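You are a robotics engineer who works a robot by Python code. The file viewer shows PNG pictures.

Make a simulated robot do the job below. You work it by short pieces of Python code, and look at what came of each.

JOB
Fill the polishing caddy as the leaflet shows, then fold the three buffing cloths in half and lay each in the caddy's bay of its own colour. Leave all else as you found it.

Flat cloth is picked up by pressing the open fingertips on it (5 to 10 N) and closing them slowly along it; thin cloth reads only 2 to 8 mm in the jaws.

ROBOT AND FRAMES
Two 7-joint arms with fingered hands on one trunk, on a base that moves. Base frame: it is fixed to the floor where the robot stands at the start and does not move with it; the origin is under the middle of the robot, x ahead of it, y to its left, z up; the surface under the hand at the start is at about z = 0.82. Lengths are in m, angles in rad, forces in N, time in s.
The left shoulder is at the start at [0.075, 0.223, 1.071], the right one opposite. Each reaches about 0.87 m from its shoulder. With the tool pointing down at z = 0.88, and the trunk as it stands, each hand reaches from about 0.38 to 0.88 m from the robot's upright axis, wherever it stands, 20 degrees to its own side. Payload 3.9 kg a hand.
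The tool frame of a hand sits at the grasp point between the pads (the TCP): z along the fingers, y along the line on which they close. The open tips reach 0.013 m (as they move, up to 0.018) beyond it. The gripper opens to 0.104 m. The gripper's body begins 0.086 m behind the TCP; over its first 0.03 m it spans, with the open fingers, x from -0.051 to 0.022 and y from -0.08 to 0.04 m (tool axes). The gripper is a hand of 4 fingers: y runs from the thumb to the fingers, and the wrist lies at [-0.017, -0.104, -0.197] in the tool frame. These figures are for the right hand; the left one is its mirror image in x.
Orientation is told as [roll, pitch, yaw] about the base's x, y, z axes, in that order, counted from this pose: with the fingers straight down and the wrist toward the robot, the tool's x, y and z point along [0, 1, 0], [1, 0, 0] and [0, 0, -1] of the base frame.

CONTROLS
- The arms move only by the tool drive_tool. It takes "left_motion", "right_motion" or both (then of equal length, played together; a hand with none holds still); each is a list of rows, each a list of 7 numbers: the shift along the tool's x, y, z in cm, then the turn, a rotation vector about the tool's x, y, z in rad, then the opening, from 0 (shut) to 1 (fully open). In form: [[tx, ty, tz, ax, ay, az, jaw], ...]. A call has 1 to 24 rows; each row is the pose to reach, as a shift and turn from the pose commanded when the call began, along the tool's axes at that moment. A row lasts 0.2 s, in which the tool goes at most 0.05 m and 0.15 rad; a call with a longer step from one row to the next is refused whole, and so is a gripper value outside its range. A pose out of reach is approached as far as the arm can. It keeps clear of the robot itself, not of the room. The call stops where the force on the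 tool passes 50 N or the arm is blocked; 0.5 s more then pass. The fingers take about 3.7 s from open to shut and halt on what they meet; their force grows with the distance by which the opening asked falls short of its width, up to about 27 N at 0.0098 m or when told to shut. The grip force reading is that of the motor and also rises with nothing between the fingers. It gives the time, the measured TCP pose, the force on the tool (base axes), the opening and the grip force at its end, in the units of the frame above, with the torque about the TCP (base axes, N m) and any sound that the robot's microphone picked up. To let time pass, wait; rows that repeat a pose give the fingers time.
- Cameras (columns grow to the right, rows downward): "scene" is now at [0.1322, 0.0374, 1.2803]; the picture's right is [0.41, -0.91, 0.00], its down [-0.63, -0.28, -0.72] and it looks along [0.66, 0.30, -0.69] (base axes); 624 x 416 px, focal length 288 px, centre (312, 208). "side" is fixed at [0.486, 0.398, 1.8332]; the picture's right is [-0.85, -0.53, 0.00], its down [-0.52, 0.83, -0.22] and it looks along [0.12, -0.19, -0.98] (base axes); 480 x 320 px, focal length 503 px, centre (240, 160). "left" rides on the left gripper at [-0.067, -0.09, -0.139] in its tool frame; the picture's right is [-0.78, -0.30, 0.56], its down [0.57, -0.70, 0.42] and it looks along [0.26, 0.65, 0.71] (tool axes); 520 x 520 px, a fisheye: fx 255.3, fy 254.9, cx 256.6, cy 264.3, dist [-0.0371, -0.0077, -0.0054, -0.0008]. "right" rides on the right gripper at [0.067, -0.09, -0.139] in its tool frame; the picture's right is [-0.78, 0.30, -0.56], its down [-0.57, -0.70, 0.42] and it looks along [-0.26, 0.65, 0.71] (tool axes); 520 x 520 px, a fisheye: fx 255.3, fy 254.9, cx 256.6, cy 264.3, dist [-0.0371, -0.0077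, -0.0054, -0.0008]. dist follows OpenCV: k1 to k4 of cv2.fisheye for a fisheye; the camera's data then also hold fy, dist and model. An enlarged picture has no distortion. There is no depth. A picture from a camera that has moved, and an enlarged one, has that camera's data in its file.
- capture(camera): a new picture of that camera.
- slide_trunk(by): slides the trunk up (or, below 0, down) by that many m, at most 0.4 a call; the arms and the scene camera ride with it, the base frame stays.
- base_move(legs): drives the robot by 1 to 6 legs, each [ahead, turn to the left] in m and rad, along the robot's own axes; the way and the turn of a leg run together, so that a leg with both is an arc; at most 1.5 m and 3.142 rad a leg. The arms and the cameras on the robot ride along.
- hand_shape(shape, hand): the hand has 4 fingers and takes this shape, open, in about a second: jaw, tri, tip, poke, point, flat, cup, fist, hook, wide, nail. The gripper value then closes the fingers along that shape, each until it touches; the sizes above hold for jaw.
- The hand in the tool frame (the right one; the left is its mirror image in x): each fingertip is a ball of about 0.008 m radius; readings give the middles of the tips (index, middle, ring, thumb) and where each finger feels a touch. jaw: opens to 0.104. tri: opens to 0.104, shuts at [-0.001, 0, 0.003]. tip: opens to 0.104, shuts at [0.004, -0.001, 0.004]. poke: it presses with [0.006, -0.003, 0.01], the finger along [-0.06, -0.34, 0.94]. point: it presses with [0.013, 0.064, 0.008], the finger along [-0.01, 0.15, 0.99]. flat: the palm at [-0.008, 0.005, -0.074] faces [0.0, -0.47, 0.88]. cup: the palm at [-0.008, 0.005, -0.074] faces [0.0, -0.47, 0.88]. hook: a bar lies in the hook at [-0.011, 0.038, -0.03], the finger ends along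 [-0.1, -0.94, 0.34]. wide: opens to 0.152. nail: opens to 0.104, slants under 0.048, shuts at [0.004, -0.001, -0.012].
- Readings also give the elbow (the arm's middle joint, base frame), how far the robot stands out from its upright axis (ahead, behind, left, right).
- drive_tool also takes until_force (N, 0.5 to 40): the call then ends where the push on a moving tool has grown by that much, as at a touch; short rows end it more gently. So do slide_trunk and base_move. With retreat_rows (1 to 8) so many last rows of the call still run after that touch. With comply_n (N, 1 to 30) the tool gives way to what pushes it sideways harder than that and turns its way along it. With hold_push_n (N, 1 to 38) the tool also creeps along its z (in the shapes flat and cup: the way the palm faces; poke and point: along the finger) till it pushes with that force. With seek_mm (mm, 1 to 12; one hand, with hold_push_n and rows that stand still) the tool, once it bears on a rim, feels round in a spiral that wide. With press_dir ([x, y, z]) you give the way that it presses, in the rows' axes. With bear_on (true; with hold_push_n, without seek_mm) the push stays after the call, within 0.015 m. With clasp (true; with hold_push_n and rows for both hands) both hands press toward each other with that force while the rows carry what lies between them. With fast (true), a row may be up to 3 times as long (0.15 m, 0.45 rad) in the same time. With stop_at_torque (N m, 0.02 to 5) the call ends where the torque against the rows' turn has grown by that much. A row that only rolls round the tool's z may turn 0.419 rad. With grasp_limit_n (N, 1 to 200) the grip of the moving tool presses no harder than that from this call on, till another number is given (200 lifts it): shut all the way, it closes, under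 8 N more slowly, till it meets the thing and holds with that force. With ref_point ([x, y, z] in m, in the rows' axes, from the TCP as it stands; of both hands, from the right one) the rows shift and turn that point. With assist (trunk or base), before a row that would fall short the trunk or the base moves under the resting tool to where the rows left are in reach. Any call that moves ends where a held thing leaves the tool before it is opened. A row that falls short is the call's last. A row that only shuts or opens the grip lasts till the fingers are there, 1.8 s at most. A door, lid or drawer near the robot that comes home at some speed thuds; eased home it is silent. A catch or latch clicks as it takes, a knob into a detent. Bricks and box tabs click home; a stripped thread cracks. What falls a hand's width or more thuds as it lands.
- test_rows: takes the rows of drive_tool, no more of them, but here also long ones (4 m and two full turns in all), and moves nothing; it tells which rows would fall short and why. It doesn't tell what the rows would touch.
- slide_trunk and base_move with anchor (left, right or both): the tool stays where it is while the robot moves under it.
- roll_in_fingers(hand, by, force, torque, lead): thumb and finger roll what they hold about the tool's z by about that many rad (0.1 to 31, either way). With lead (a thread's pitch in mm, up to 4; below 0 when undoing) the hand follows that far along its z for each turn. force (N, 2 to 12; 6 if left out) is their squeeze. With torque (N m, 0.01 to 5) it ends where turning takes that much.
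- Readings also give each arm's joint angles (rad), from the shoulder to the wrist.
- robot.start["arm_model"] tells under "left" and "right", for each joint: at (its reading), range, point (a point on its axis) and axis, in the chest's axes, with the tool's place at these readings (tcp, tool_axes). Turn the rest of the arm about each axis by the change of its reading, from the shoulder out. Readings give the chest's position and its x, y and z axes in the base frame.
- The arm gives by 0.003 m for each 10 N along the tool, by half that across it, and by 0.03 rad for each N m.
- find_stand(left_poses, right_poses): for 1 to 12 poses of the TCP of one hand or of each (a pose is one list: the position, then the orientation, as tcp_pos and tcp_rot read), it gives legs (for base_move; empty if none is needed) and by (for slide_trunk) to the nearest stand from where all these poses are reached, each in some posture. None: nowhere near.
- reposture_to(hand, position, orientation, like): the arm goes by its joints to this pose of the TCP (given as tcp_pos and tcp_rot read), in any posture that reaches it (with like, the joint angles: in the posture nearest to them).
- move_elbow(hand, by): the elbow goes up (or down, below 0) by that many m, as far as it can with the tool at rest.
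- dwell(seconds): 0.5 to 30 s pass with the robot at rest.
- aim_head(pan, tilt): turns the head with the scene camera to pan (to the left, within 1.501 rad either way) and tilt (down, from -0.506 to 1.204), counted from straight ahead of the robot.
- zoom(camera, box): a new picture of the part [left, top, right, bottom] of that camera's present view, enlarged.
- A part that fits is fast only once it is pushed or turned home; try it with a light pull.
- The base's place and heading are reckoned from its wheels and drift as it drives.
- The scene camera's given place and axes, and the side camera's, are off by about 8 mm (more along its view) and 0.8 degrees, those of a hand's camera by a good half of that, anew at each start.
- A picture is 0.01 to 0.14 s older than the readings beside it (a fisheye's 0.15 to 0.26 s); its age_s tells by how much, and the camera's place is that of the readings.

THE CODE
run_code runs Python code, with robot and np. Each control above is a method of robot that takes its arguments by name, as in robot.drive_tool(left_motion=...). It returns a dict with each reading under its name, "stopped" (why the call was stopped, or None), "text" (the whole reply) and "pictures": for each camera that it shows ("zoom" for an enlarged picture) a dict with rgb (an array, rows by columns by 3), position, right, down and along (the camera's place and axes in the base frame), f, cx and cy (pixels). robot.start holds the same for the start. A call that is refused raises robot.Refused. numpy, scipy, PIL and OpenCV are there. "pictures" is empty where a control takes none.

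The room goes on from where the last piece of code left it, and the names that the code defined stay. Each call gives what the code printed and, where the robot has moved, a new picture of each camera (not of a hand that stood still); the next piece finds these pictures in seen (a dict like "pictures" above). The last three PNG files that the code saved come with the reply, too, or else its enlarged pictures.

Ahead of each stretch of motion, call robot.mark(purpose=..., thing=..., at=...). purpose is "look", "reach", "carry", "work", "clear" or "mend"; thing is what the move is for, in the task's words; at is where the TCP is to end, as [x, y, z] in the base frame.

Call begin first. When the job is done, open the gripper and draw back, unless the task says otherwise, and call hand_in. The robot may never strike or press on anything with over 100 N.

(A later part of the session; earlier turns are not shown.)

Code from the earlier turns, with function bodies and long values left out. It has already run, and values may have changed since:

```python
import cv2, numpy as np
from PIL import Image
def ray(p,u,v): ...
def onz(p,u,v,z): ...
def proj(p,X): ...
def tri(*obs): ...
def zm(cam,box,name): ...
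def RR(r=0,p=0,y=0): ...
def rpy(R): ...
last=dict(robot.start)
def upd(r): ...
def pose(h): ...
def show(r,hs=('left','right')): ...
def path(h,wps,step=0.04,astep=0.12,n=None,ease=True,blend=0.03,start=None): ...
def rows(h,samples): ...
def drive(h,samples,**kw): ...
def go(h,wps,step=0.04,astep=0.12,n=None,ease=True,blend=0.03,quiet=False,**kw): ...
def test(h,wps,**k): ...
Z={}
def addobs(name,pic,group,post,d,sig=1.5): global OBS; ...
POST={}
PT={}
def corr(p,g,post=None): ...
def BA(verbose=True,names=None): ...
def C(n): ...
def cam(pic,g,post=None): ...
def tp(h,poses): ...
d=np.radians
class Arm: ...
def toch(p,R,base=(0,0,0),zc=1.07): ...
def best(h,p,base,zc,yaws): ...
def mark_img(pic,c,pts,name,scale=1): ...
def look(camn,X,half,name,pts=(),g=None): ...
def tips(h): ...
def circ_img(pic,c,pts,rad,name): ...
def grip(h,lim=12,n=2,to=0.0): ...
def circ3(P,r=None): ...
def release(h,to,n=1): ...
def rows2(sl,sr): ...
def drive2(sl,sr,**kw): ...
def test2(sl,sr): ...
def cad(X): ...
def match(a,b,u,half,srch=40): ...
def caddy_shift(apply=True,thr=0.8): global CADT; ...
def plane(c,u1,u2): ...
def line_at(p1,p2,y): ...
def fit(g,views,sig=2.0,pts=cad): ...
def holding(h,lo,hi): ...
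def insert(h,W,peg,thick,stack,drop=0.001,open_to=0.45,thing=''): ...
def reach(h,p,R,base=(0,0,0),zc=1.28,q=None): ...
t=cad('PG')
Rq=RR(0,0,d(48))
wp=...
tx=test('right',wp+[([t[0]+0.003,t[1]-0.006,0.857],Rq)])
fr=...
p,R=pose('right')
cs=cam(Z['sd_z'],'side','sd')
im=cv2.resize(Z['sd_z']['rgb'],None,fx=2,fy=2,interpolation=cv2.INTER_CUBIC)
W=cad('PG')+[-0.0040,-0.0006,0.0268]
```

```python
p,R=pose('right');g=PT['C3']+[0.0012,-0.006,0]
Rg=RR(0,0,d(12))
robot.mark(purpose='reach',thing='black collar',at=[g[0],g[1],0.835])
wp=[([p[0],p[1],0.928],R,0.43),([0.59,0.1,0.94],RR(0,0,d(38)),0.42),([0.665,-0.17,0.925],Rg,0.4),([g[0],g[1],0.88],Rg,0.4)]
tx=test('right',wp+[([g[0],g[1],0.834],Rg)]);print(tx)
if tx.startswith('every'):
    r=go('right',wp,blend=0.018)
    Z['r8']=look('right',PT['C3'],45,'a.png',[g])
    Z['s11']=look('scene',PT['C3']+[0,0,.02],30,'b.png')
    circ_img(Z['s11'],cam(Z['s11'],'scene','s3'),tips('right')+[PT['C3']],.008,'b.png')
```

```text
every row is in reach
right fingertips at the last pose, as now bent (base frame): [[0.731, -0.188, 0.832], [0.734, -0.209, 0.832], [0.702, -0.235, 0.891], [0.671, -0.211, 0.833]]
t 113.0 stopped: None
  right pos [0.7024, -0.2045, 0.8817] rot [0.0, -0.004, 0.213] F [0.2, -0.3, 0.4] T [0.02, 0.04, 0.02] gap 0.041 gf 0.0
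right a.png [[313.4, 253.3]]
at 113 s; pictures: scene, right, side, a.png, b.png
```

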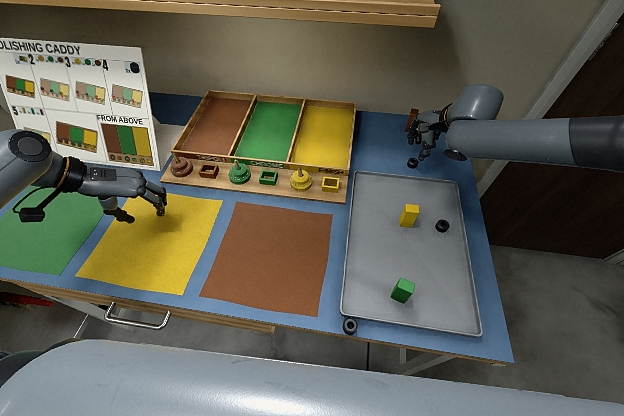

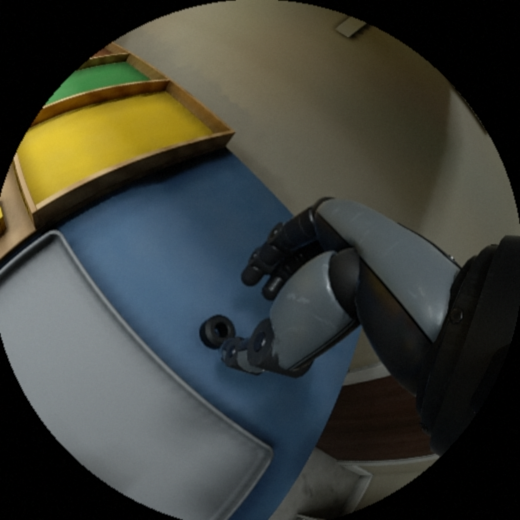

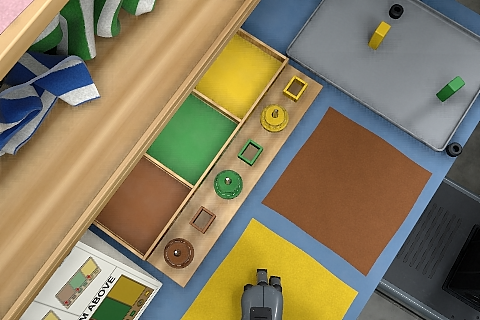

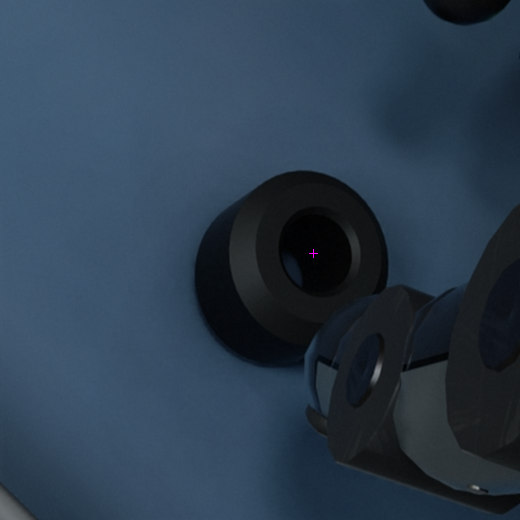

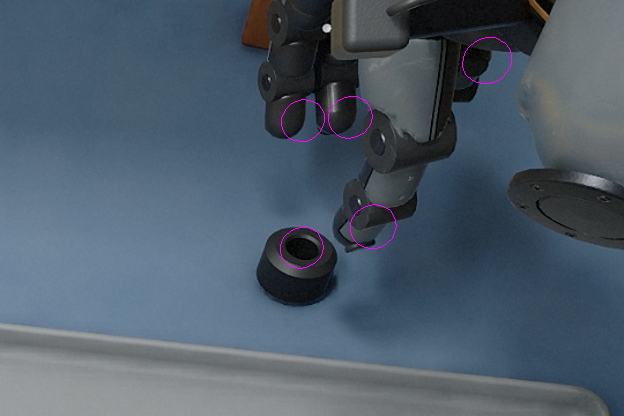

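```python
w=onz(cam(Z['r8'],'right'),320,251,PT['C3'][2]+0.003);print(w)
w=w+Rg[:,1]*0.001
r=go('right',[([w[0],w[1],0.8338],Rg,0.4)],step=0.01,until_force=2.5)
r=grip('right',12,1)
z=look('right',np.array(last['right_tcp_pos']),45,'a.png')
```

```text
[ 0.7023 -0.2037  0.8399]
t 115.4 stopped: None
  right pos [0.7031, -0.203, 0.8337] rot [0.0, -0.003, 0.204] F [0.3, -0.1, 0.0] T [0.0, 0.04, 0.01] gap 0.041 gf 0.0
t 117.1 stopped: None
  right pos [0.7032, -0.2031, 0.8337] rot [-0.002, -0.003, 0.204] F [0.4, -0.1, 0.1] T [0.01, 0.05, 0.02] gap 0.0191 gf 9.5
[[0.0078, 0.0156, 0.0032], [-0.0113, 0.0149, 0.003], [-0.0303, -0.0071, -0.0597], [-0.0013, -0.0205, 0.0028]] [('right_touch', [[0.0062, 0.0094, 0.0041], [-0.0074, 0.0112, 0.0027], None, [-0.0017, -0.0149, 0.0024]])]
at 117 s; pictures: scene, right, side, a.png
```

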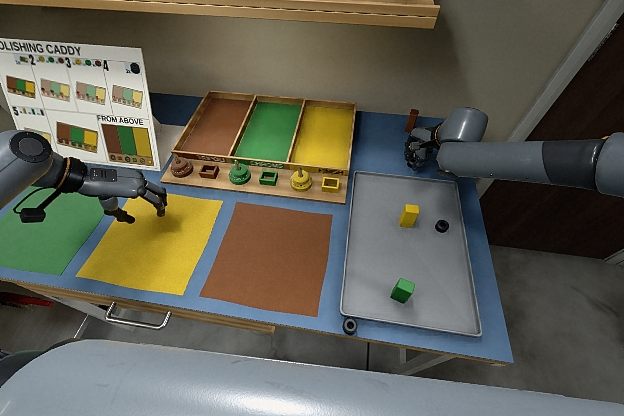

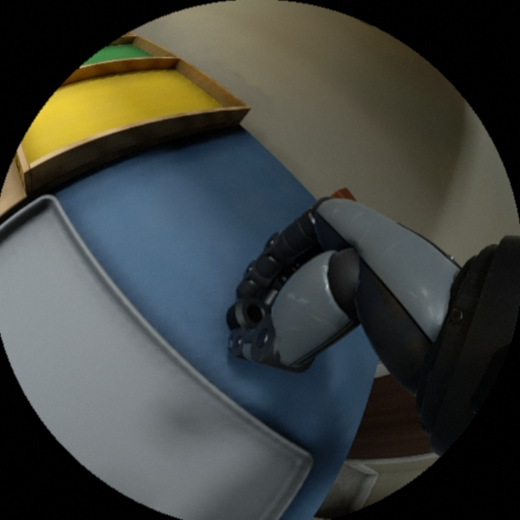

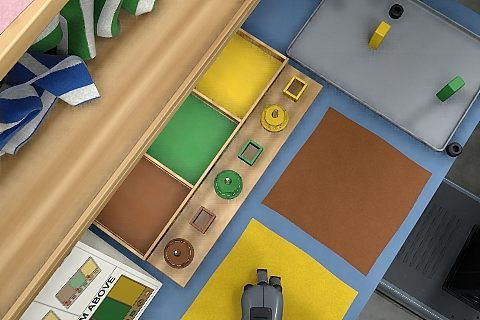

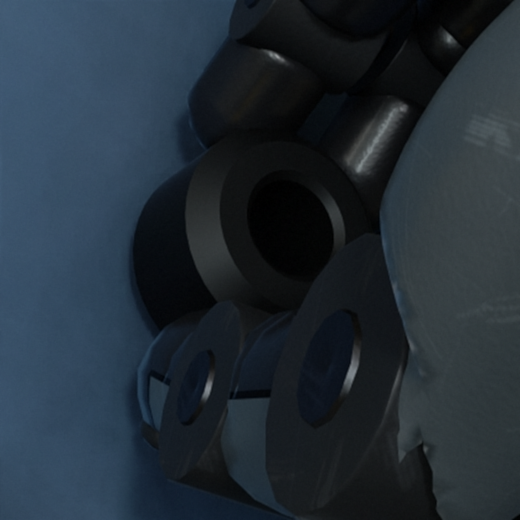

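```python
robot.mark(purpose='carry',thing='black collar',at=[0.608,0.261,0.879])
p,R=pose('right');t=cad('PG');Rq=RR(0,0,d(48))
wp=[([p[0],p[1],0.885],R),([0.62,-0.10,0.935],RR(0,0,d(24))),([0.59,0.1,0.94],RR(0,0,d(40))),([0.602,0.238,0.932],Rq),([0.6085,0.261,0.922],Rq)]
r=go('right',wp,blend=0.03)
print(r['right_fingertips'],r['right_touch'],r['right_joint angles'])
Z['r9']=look('right',cad('PG')+[0,0,-0.01],65,'a.png')
Z['sd_z']=look('side',cad('PG')+[0,0,0.02],30,'b.png')
Z['r9g']=look('right',(cad('BFL')+cad('PB'))/2+[0,-.02,0],70,'c.png')
```

```text
t 120.6 stopped: None
  right pos [0.6085, 0.2612, 0.9218] rot [0.0, 0.005, 0.841] F [0.4, 0.2, -0.1] T [-0.03, 0.05, 0.02] gap 0.0176 gf 11.7
[[0.0078, 0.0156, 0.0032], [-0.0109, 0.0149, 0.0046], [-0.03, -0.0056, -0.0638], [-0.0001, -0.0202, 0.0028]] [[0.0058, 0.0107, 0.0039], [-0.0078, 0.0111, 0.0047], None, [-0.0004, -0.0148, 0.0036]] [1.609, 0.009, -1.676, 0.958, 1.389, -0.644, 0.621]
at 121 s; pictures: scene, right, side, a.png, b.png, c.png
```

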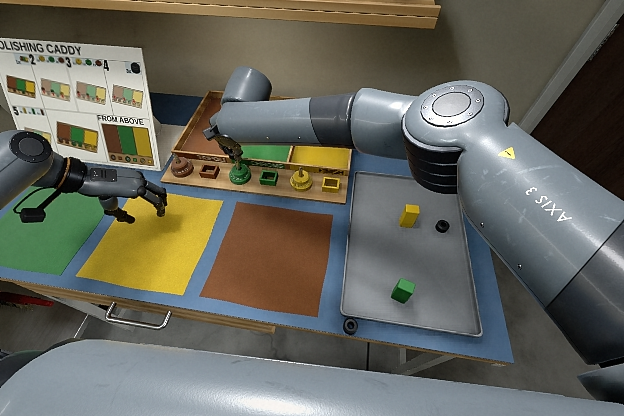

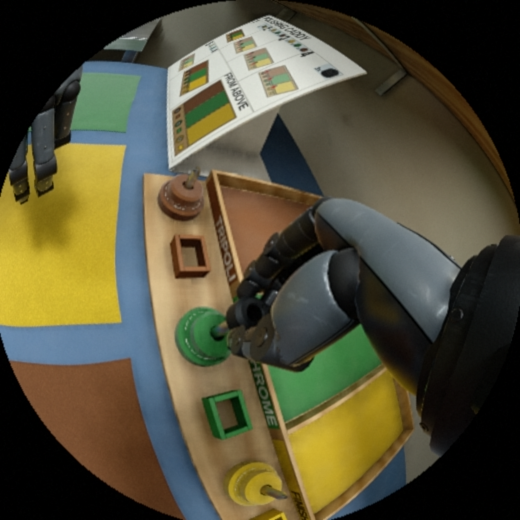

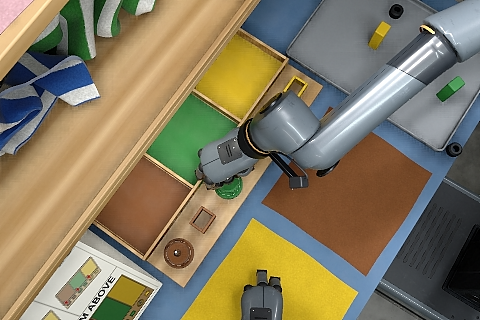

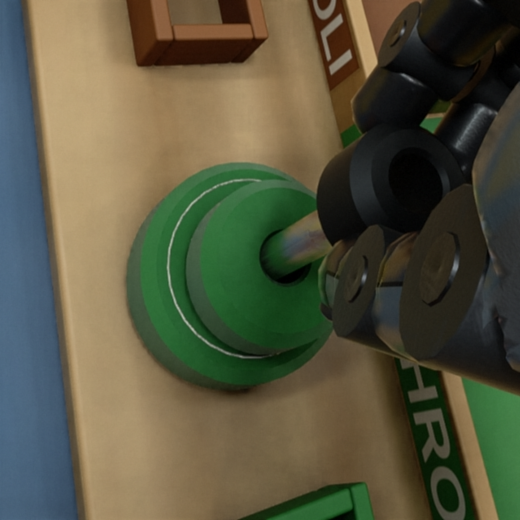

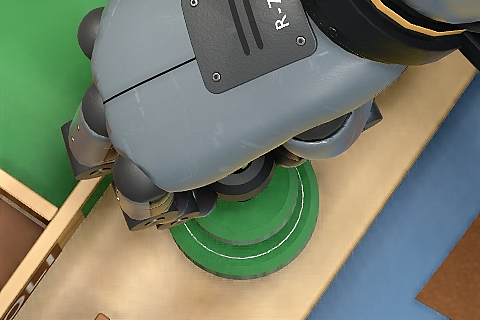

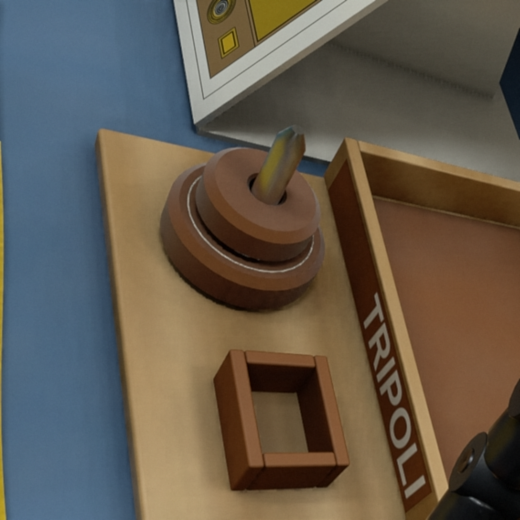

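```python
fr=fit('right',[(Z['r9'],dict(BNR=(157,42),BFR=(268,39),GFL=(368,482))),(Z['r9g'],dict(PB=(291,133),BNL=(230,349),BFL=(326,356),BFR=(350,465),BNR=(250,468),plNL=(99,129)))])
p,R=pose('right')
for dz in(0.006,0.008,0.010):
    W=onz(fr(Z['r9']),416,179,p[2]+POST['_t'][2]+dz);print(dz,W,W-cad('PG'))
cs=cam(Z['sd_z'],'side','sd')
W=onz(fr(Z['r9']),416,179,p[2]+POST['_t'][2]+0.008)
def ring_img(pic,c,W,rings,name,half=60,sc=7):
    u=proj(c,W);x0,y0=int(max(0,u[0]-half)),int(max(0,u[1]-half))
    im=pic['rgb'][y0:y0+2*half,x0:x0+2*half];im=np.clip(255*(im/255.)**0.6,0,255).astype(np.uint8)
    im=cv2.resize(im,None,fx=sc,fy=sc,interpolation=cv2.INTER_CUBIC)
    for dz,rad in rings:
        for a in np.linspace(0,6.283,36):
            q=(proj(c,W+[rad*np.cos(a),rad*np.sin(a),dz])-[x0,y0])*sc;cv2.circle(im,tuple(np.round(q).astype(int)),2,(255,0,255),-1)
    Image.fromarray(im).save(name)
ring_img(Z['sd_z'],cs,W,[(0,.0107),(-.016,.0135),(0,.0065)],'b.png')
ring_img(Z['r9'],fr(Z['r9']),W,[(0,.0107),(-.004,.0137),(0,.0065)],'a.png',half=100,sc=4)
```

```text
right corr [-0.0055  0.0027 -0.0026  0.0041  0.005   0.0022] res [ 4.8  1.  -1.3 -1.  -2.3 -0.5  4.5 -2.2 -0.2  0.5 -3.6  0.1 -1.7  0.1
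  3.6  1.6 -3.   0.1]
0.006 [0.6025 0.2658 0.9252] [0.0006 0.0003 0.0319]
0.008 [0.6009 0.2655 0.9272] [-0.0009 -0.0001  0.0339]
0.01 [0.5994 0.2651 0.9292] [-0.0024 -0.0005  0.0359]
at 121 s; pictures: b.png, a.png
```

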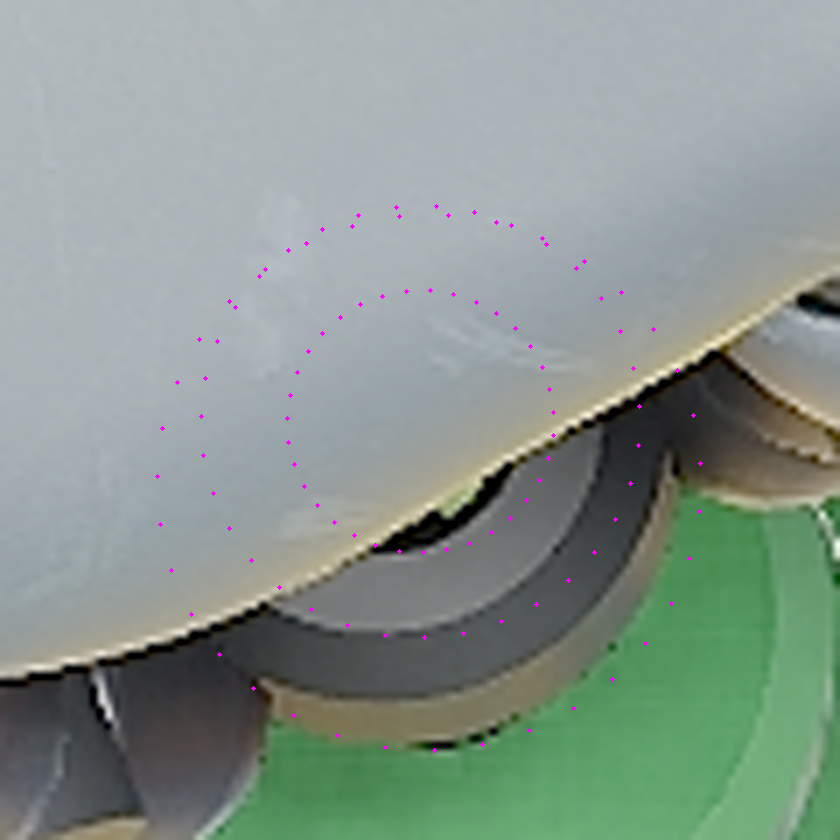

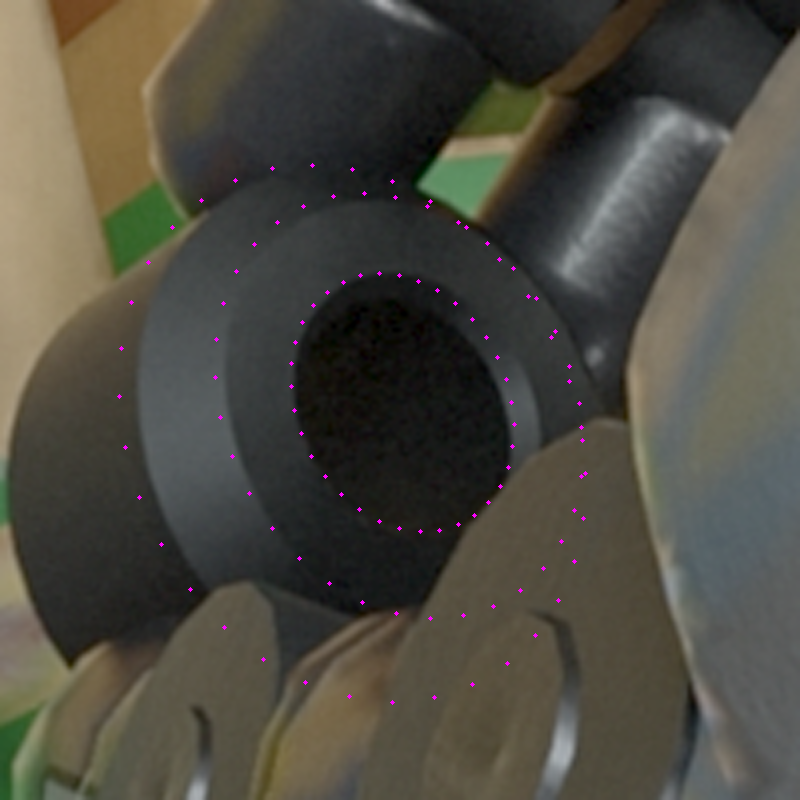

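```python
W=cad('PG')+[0.0004,0.0004,0.0322]
r=insert('right',W,'PG',0.019,0.034,drop=0.0,thing='black collar',open_to=0.30)
z=look('right',cad('PG')+[0,0,-0.02],60,'a.png')
z=look('left',cad('PG')+[0,0,-0.02],30,'b.png')
```

```text
target [0.6081 0.2608 0.9218] 0.9146 0.878816214142322
t 122.7 stopped: None
  right pos [0.6084, 0.2613, 0.8785] rot [0.0, 0.003, 0.841] F [-0.2, 0.2, 0.9] T [0.02, 0.03, 0.02] gap 0.0176 gf 12.2
[[0.0061, 0.0102, 0.0042], [-0.0077, 0.01, 0.0034], None, [-0.0008, -0.0152, 0.0032]]
t 124.2 stopped: None
  right pos [0.6085, 0.2611, 0.8788] rot [-0.002, 0.003, 0.841] F [0.3, -0.2, 0.0] T [0.03, 0.03, 0.03] gap 0.0317 gf 0.1
at 124 s; pictures: scene, right, side, a.png, b.png
```

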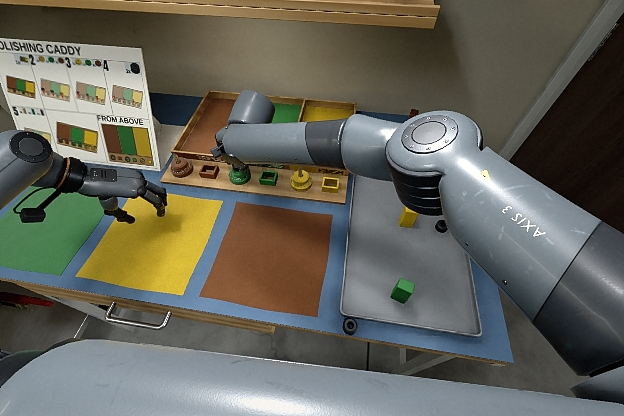

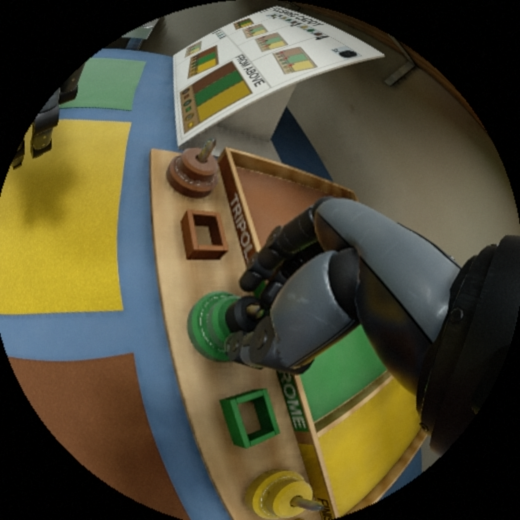

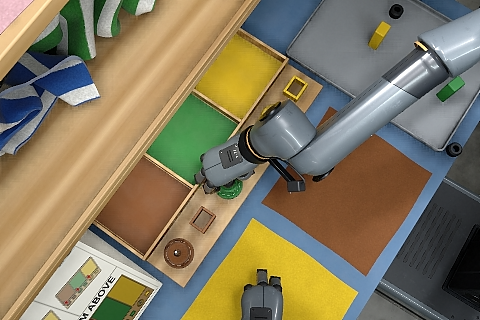

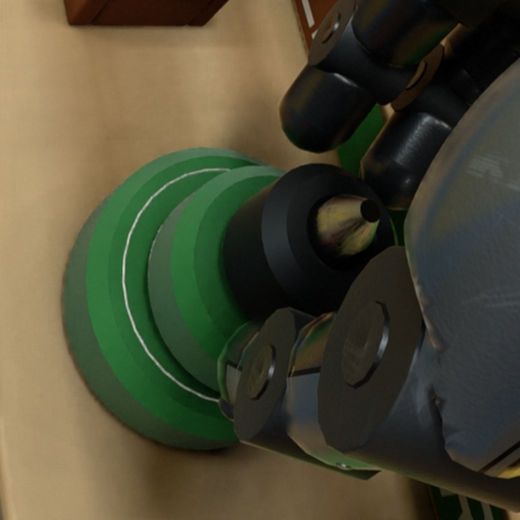

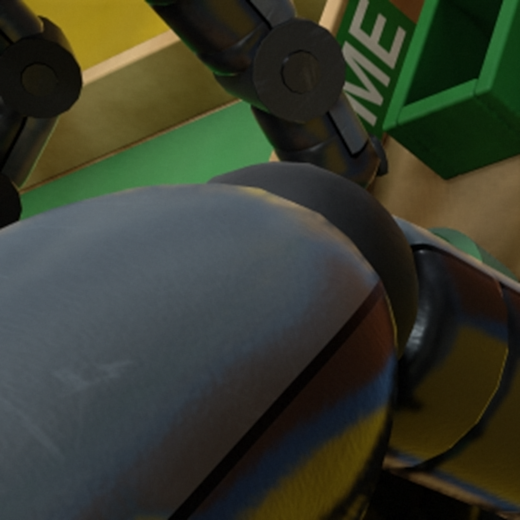

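```python
p,R=pose('right');g=PT['C1']+[0.0,-0.004,0]
Rg=RR(0,0,d(25))
robot.mark(purpose='reach',thing='black collar',at=[g[0],g[1],0.837])
wp=[([p[0],p[1],0.93],R,0.32),([0.56,0.05,0.945],RR(0,0,d(40)),0.38),([g[0]+.003,g[1]+0.01,0.94],Rg,0.4),([g[0],g[1],0.885],Rg,0.4)]
tx=test('right',wp+[([g[0],g[1],0.836],Rg)]);print(tx)
if tx.startswith('every'):
    r=go('right',wp,blend=0.018);print(r['right_joint angles'])
    Z['r10']=look('right',PT['C1'],45,'a.png',[g])
    Z['r10b']=look('right',PT['YbarT']+[0,0,-.03],55,'c.png',[PT['YbarT']])
    Z['s11']=look('scene',PT['C1']+[0,0,.02],35,'b.png')
    circ_img(Z['s11'],cam(Z['s11'],'scene','s3'),tips('right')+[PT['C1']],.008,'b.png')
```

```text
every row is in reach
right fingertips at the last pose, as now bent (base frame): [[0.513, -0.233, 0.831], [0.521, -0.251, 0.831], [0.502, -0.281, 0.89], [0.473, -0.262, 0.832]]
t 128.2 stopped: None
  right pos [0.4957, -0.2506, 0.8845] rot [0.003, 0.003, 0.435] F [0.9, -0.5, 0.2] T [0.07, 0.13, 0.07] gap 0.0403 gf 0.0
[1.293, 1.625, -1.957, 2.222, 0.475, -0.391, 1.168]
right a.png [[289.7, 257.7]]
right c.png [[346.4, 193.2]]
at 128 s; pictures: scene, right, side, a.png, c.png, b.png
```

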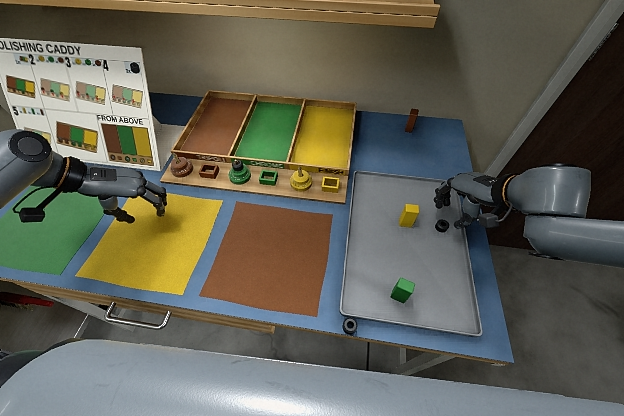

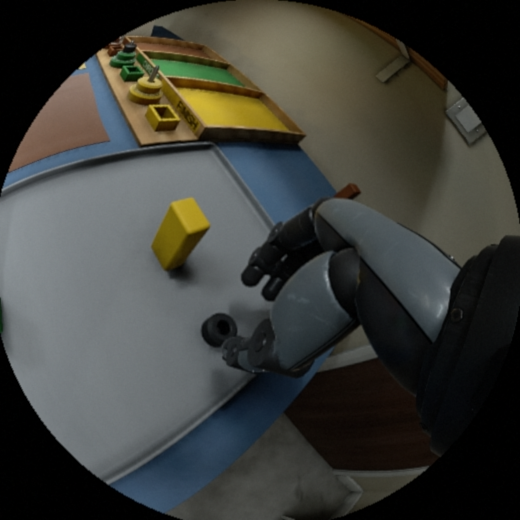

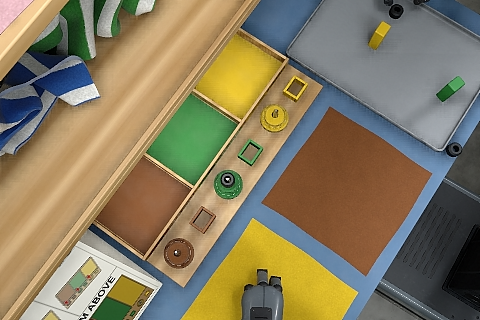

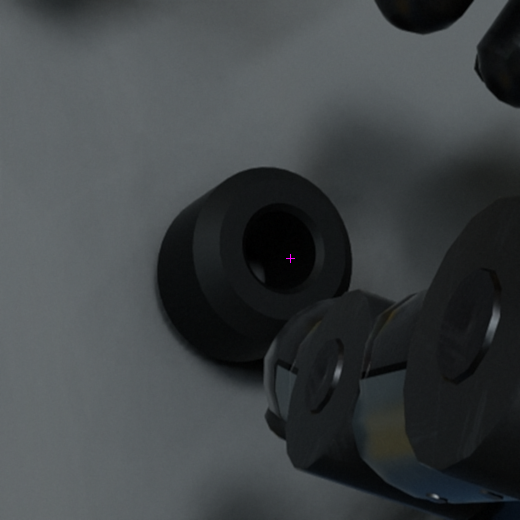

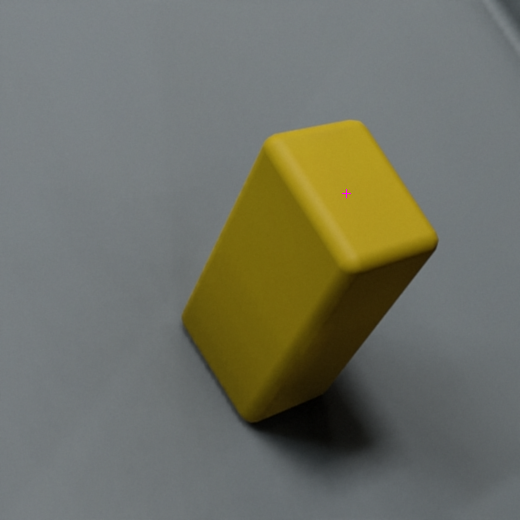

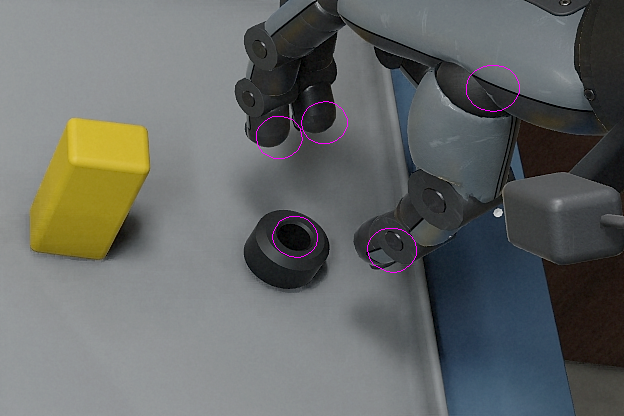

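```python
w=onz(cam(Z['r10'],'right'),282,248,PT['C1'][2]-0.001);print(w)
w=w+Rg[:,1]*0.001
r=go('right',[([w[0],w[1],0.8358],Rg,0.4)],step=0.01,until_force=2.5)
r=grip('right',12,1)
assert holding('right',0.012,0.024)
robot.mark(purpose='carry',thing='black collar',at=[0.598,0.096,0.879])
p,R=pose('right');t=cad('PY');Rq=RR(0,0,d(45))
wp=[([p[0],p[1],0.93],R),([0.55,-0.08,0.94],RR(0,0,d(35))),([0.593,0.075,0.933],Rq),([0.599,0.095,0.921],Rq)]
r=go('right',wp,blend=0.02)
print(r['right_fingertips'],r['right_touch'],r['right_joint angles'])
Z['r11']=look('right',cad('PY')+[0,0,-0.01],65,'a.png')
Z['sd_z']=look('side',cad('PY')+[0,0,0.02],30,'b.png')
Z['r11g']=look('right',(cad('GFL')+cad('PG'))/2+[0,-.015,0],70,'c.png')
```

```text
[ 0.4981 -0.2492  0.8417]
t 130.6 stopped: None
  right pos [0.4989, -0.2495, 0.8351] rot [0.0, -0.004, 0.436] F [0.3, 0.0, 0.0] T [-0.01, 0.03, 0.01] gap 0.0403 gf 0.0
t 132.5 stopped: None
  right pos [0.4988, -0.2496, 0.8354] rot [0.0, -0.003, 0.435] F [0.2, -0.1, 0.4] T [-0.01, 0.02, 0.01] gap 0.0191 gf 8.0
[[0.008, 0.0169, 0.0033], [-0.011, 0.0159, 0.0041], [-0.0302, -0.0067, -0.0605], [-0.0001, -0.0191, 0.0037]] [('right_touch', [[0.0063, 0.0121, 0.0045], [-0.0062, 0.0113, 0.0044], None, [-0.0014, -0.0152, 0.0029]])]
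t 135.7 stopped: None
  right pos [0.5992, 0.0948, 0.9206] rot [0.002, 0.005, 0.787] F [0.1, 0.0, 0.1] T [-0.02, 0.01, 0.0] gap 0.0194 gf 8.4
[[0.008, 0.0169, 0.0033], [-0.011, 0.0159, 0.0041], [-0.03, -0.0037, -0.0637], [-0.0001, -0.0191, 0.0037]] [[0.0064, 0.0122, 0.0036], [-0.0077, 0.0111, 0.004], None, [-0.0002, -0.0139, 0.0032]] [1.625, 0.595, -1.836, 1.632, 1.089, -0.532, 0.955]
at 136 s; pictures: scene, right, side, a.png, b.png, c.png
```

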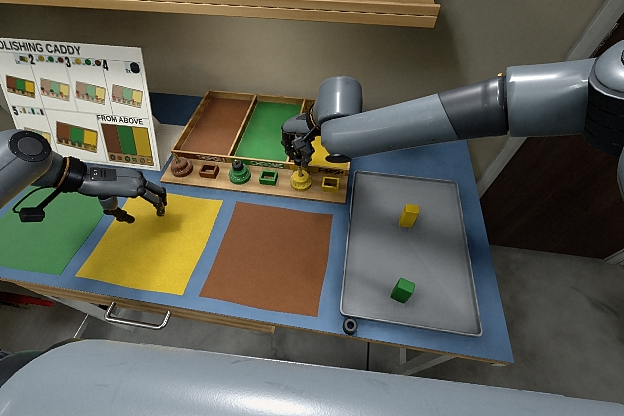

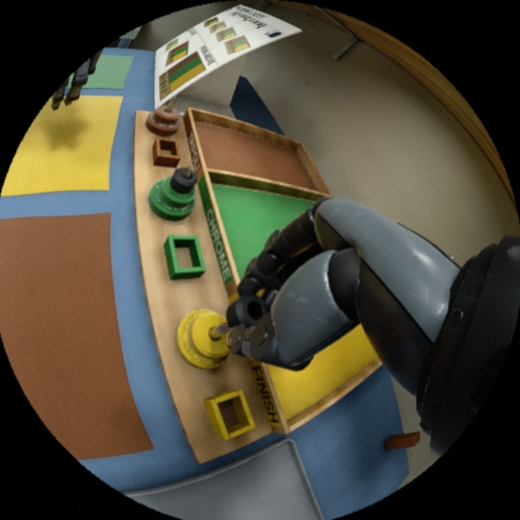

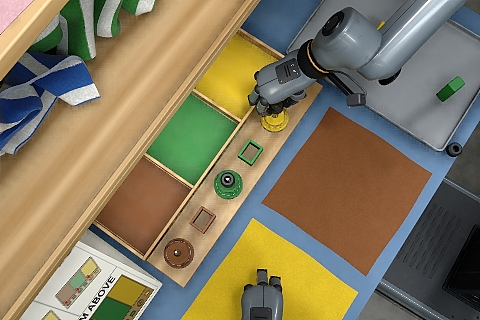

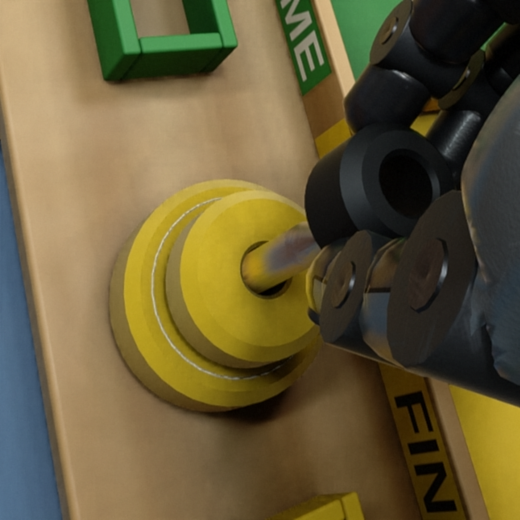

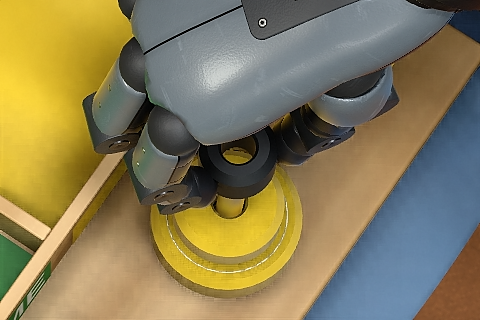

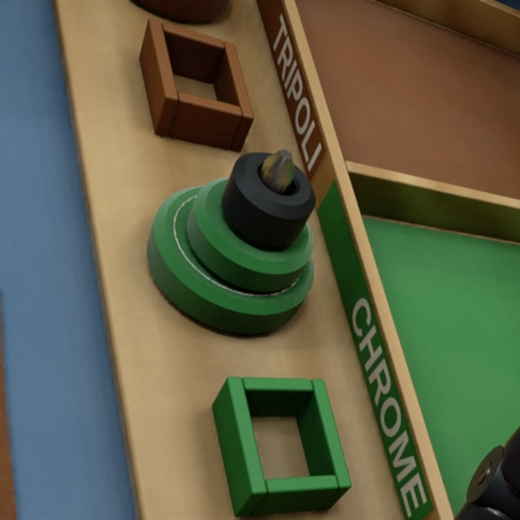

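```python
fr=fit('right',[(Z['r11'],dict(GNR=(124,55),GFR=(238,47),YFL=(356,490))),(Z['r11g'],dict(PG=(285,153),GNL=(228,377),GFL=(323,380),GFR=(352,486),GNR=(252,493),BNL=(149,18),BFL=(234,43),BFR=(254,121),BNR=(162,97)))])
cs=cam(Z['sd_z'],'side','sd')
W,res=tri((fr(Z['r11']),408,183),(cs,239,149));print(W,res,W-cad('PY'))
assert np.linalg.norm((W-cad('PY'))[:2])<0.006
r=insert('right',W,'PY',0.019,0.034,drop=0.0,thing='black collar',open_to=0.30)
z=look('right',cad('PY')+[0,0,-0.02],60,'a.png')
```

```text
right corr [-0.0021  0.0042 -0.0014  0.0021  0.0007  0.0062] res [ 2.9 -0.4 -0.6 -0.1 -0.8  0.2 -1.7  0.9 -0.3 -0.8 -1.2 -1.4 -0.8  1.2
  2.8  0.9 -0.4 -0.6 -2.8 -0.3 -1.5 -2.9  6.9  2.1]
[0.5958 0.1019 0.9284] [0.0003 0.0003] [0.0004 0.001  0.0352]
target [0.5988 0.0938 0.9206] 0.9103874348753557 0.8739426341064795
t 138.5 stopped: stopped in row 10 (right hand): the force on the tool changed by as much as was asked; the commanded pose now lies on the row's line, as far along as the tool got
  right pos [0.5992, 0.0949, 0.8758] rot [0.0, 0.005, 0.791] F [0.6, 0.1, 1.0] T [-0.01, 0.06, 0.03] gap 0.0191 gf 10.4
[[0.0059, 0.0105, 0.0036], [-0.0086, 0.0108, 0.0041], None, [-0.0012, -0.0152, 0.003]]
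t 140.0 stopped: None
  right pos [0.5995, 0.0939, 0.8753] rot [0.0, 0.005, 0.789] F [0.4, 0.0, -0.2] T [0.02, 0.03, 0.02] gap 0.0302 gf 0.1
at 140 s; pictures: scene, right, side, a.png
```

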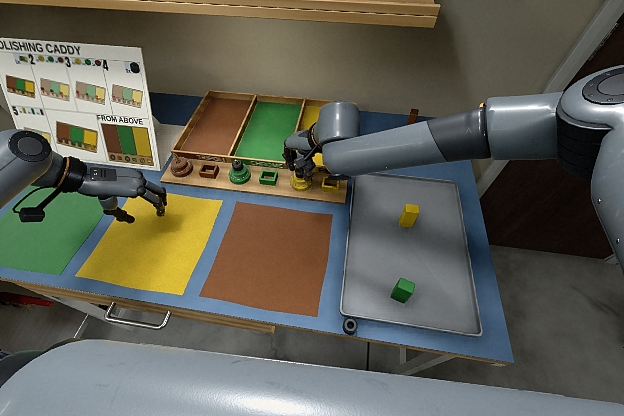

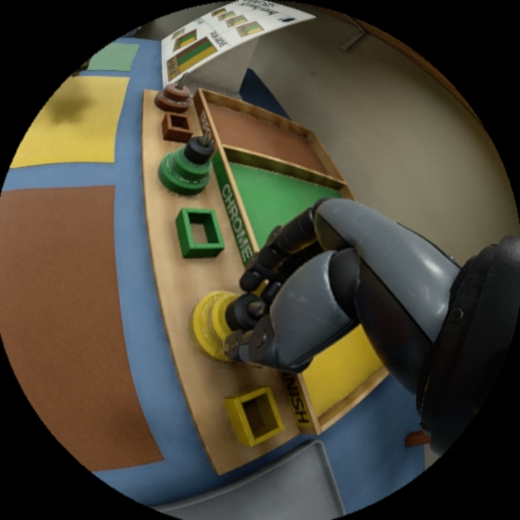

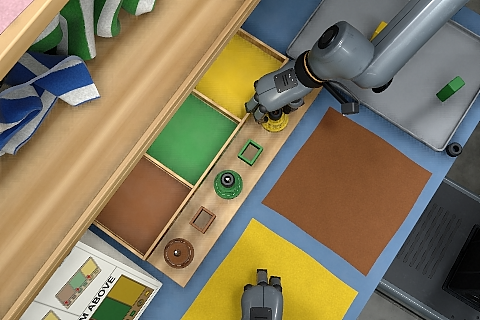

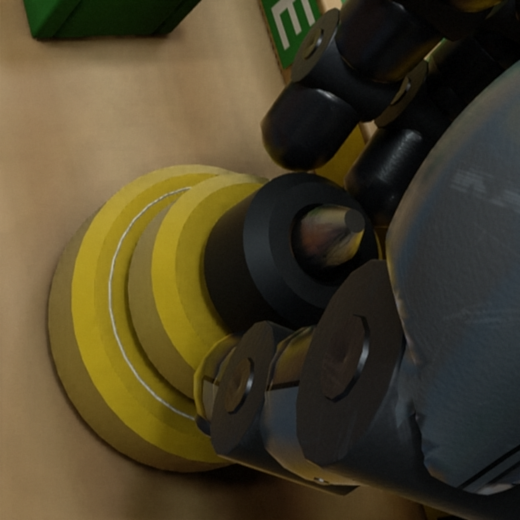

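```python
robot.mark(purpose='clear',thing='black collar',at=[0.6,0.094,0.94])
r=upd(robot.slide_trunk(by=0.065));show(r)
c=C('s3_b')
print('rim outer',[np.round(onz(c,*u,0.828)[:2],4) for u in[(160,289),(120,284),(80,279),(55,273),(41,258),(39,235)]])
print('table edge',[np.round(onz(c,*u,0.818)[:2],4) for u in[(0,351),(200,384)]],PT['C2'])
g=PT['C2'];Rb=RR(0,0,d(-108));yb=PT['YbarT']
sl=path('left',[([0.30,0.08,0.945],RR(0,0,d(-95)),0.4),([g[0],g[1],0.88],Rb,0.38)],blend=0.04)
sr=path('right',[([0.53,-0.12,0.955],RR(0,0,d(10)),0.42),([yb[0],yb[1]-0.003,0.935],RR(0,0,d(-2)),0.45)],n=len(sl))
print(len(sl),test2(sl+[(np.array([g[0],g[1],0.832]),Rb,0.38)],sr))
```

```text
t 141.4 stopped: None
  left pos [0.4201, 0.4198, 0.9591] rot [-0.002, -0.002, -1.047] F [-0.4, 0.4, 0.1] T [-0.03, -0.05, 0.03] gap 0.0443 gf 0.1
  right pos [0.5998, 0.0946, 0.9397] rot [0.0, 0.005, 0.789] F [0.4, 0.3, 0.1] T [-0.06, 0.05, 0.01] gap 0.0302 gf 0.0
rim outer [array([ 0.2678, -0.0737]), array([ 0.268 , -0.0561]), array([ 0.2682, -0.0384]), array([ 0.2696, -0.0273]), array([ 0.2753, -0.0207]), array([ 0.2851, -0.0192])]
table edge [array([ 0.2368, -0.0056]), array([ 0.233 , -0.0925])] [ 0.2514 -0.0404  0.837 ]
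14 every row is in reach
left fingertips at the last pose, as now bent (base frame): [[0.232, -0.066, 0.829], [0.252, -0.072, 0.829], [0.282, -0.043, 0.887], [0.26, -0.01, 0.83]]
right fingertips at the last pose, as now bent (base frame): [[0.524, -0.159, 0.931], [0.524, -0.179, 0.931], [0.492, -0.197, 0.989], [0.475, -0.166, 0.932]]
at 141 s; pictures: scene, right, left, side
```

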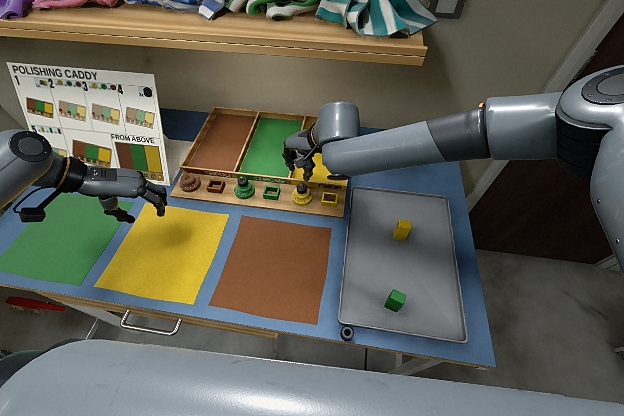

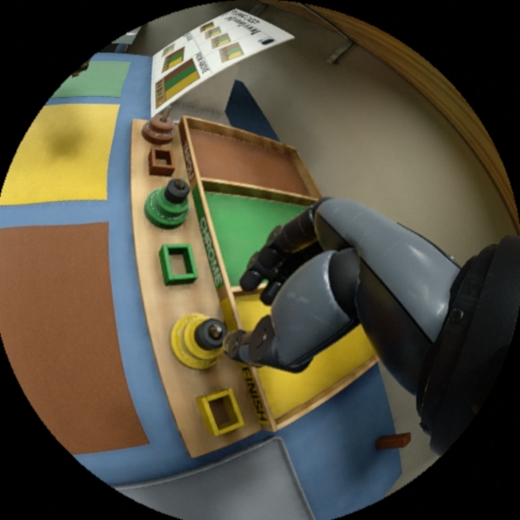

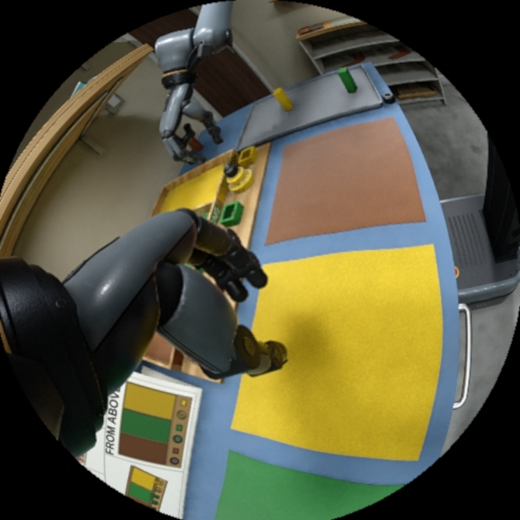

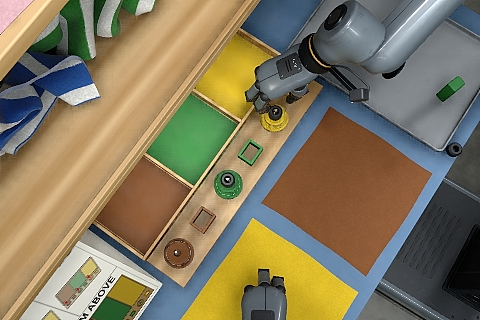

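```python
Rb=RR(0,0,d(-103))
robot.mark(purpose='reach',thing='black collar',at=[g[0],g[1],0.833])
sl=path('left',[([0.30,0.08,0.945],RR(0,0,d(-95)),0.4),([g[0],g[1],0.875],Rb,0.38)],blend=0.04)
sr=path('right',[([0.53,-0.12,0.955],RR(0,0,d(10)),0.42),([yb[0],yb[1]-0.003,0.935],RR(0,0,d(-2)),0.45)],n=len(sl))
tx=test2(sl+[(np.array([g[0],g[1],0.832]),Rb,0.38)],sr);print(tx[:200])
if tx.startswith('every'):
    r=drive2(sl,sr);print(r['left_joint angles'])
    Z['l8']=look('left',PT['C2'],50,'a.png',[PT['C2']])
    Z['l8b']=look('left',PT['GbarT'],50,'c.png',[PT['GbarT']])
    z=look('right',PT['C2']+[0,0,.02],45,'b.png',[PT['C2']])
```

```text
every row is in reach
left fingertips at the last pose, as now bent (base frame): [[0.235, -0.067, 0.829], [0.255, -0.072, 0.829], [0.282, -0.04, 0.887], [0.257, -0.01, 0.83]]
right fingertips at the 
t 145.1 stopped: None
  left pos [0.2514, -0.0406, 0.8752] rot [0.004, 0.002, -1.798] F [0.1, 0.3, 0.0] T [-0.04, 0.01, 0.0] gap 0.0396 gf 0.1
  right pos [0.5005, -0.1674, 0.9352] rot [0.0, -0.004, -0.042] F [0.2, -0.1, 0.2] T [0.0, 0.04, 0.0] gap 0.045 gf 0.1
[-0.22, 0.241, -0.867, 2.286, 0.515, -1.562, -0.871]
left a.png [[243.8, 233.5]]
left c.png [[295.7, 242.2]]
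right b.png [[-1138.3, 1345.6]]
at 145 s; pictures: scene, right, left, side, a.png, c.png, b.png
```

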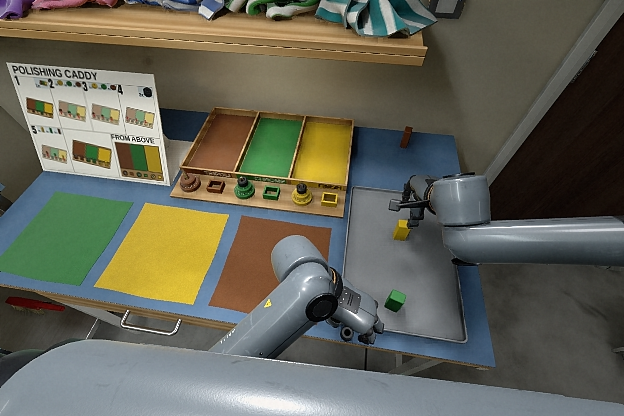

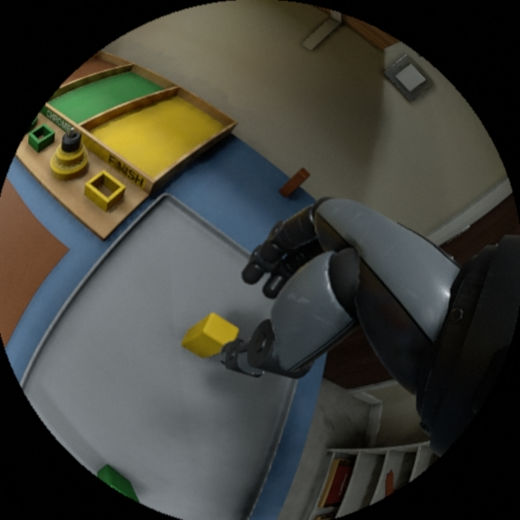

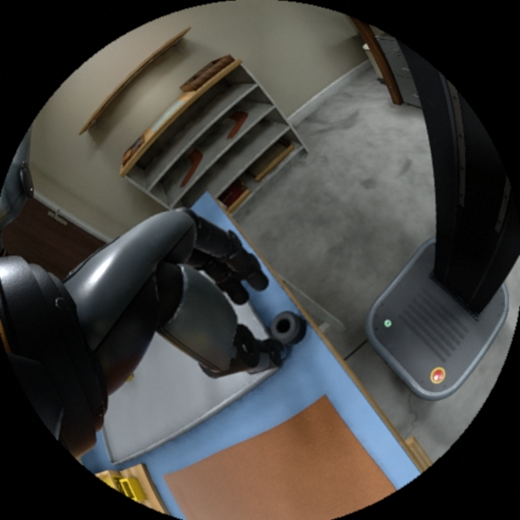

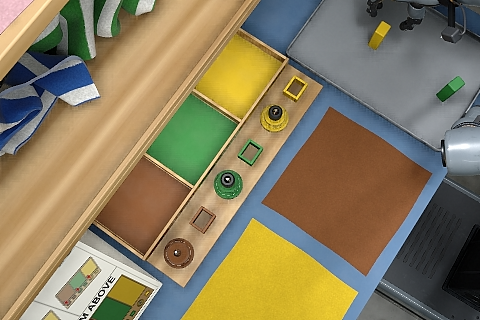

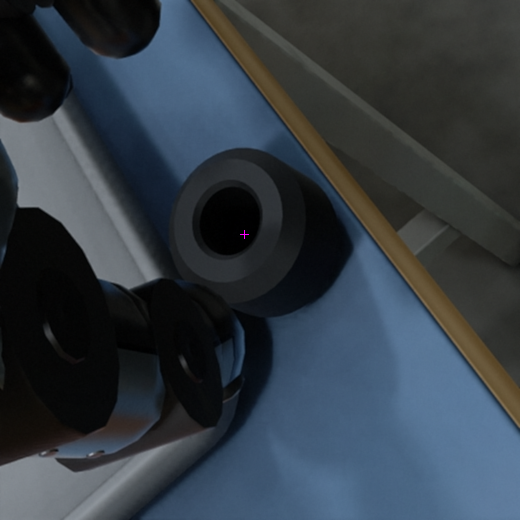

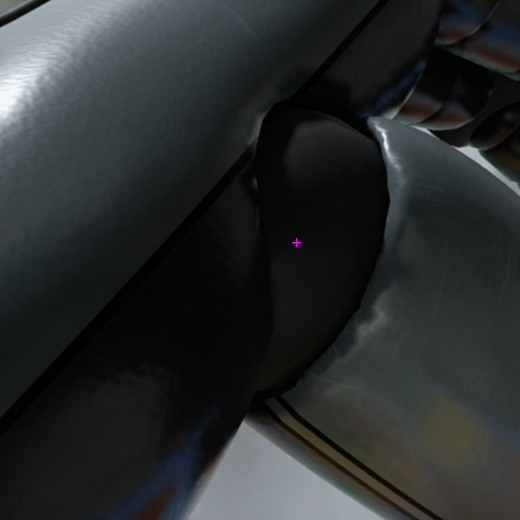

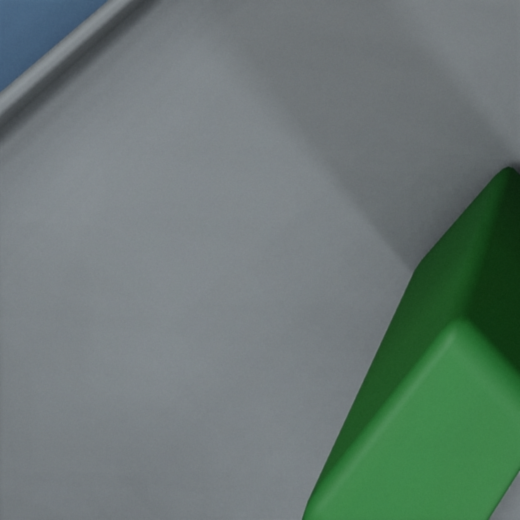

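```python
c=cam(Z['l8'],'left')
for dz in(0,.002,.004):print(onz(c,228,220,PT['C2'][2]+dz))
w=onz(c,228,220,PT['C2'][2]+0.002)+Rb[:,1]*0.001
r=go('left',[([w[0],w[1],0.8338],Rb,0.38)],step=0.008,until_force=2.5)
if r['left_tcp_pos'][2]<0.838: r=grip('left',12,1)
z=look('left',np.array(last['left_tcp_pos']),45,'a.png')
```

```text
[ 0.2523 -0.0446  0.837 ]
[ 0.2518 -0.0435  0.839 ]
[ 0.2513 -0.0423  0.841 ]
t 147.3 stopped: None
  left pos [0.2512, -0.0438, 0.8334] rot [-0.005, -0.003, -1.796] F [-0.1, 0.3, 0.1] T [-0.01, -0.02, 0.01] gap 0.0396 gf 0.1
t 149.0 stopped: None
  left pos [0.2512, -0.0439, 0.8338] rot [-0.005, -0.003, -1.796] F [-0.1, 0.2, 0.2] T [0.0, -0.02, 0.02] gap 0.0184 gf 10.0
[[-0.0076, 0.0172, 0.0045], [0.0107, 0.0138, 0.0043], [0.0303, -0.0067, -0.0593], [-0.0003, -0.0209, 0.0023]] [('left_touch', [[-0.0064, 0.0117, 0.0039], [0.0083, 0.0089, 0.0044], None, [0.0004, -0.015, 0.0029]])]
at 149 s; pictures: scene, left, side, a.png
```

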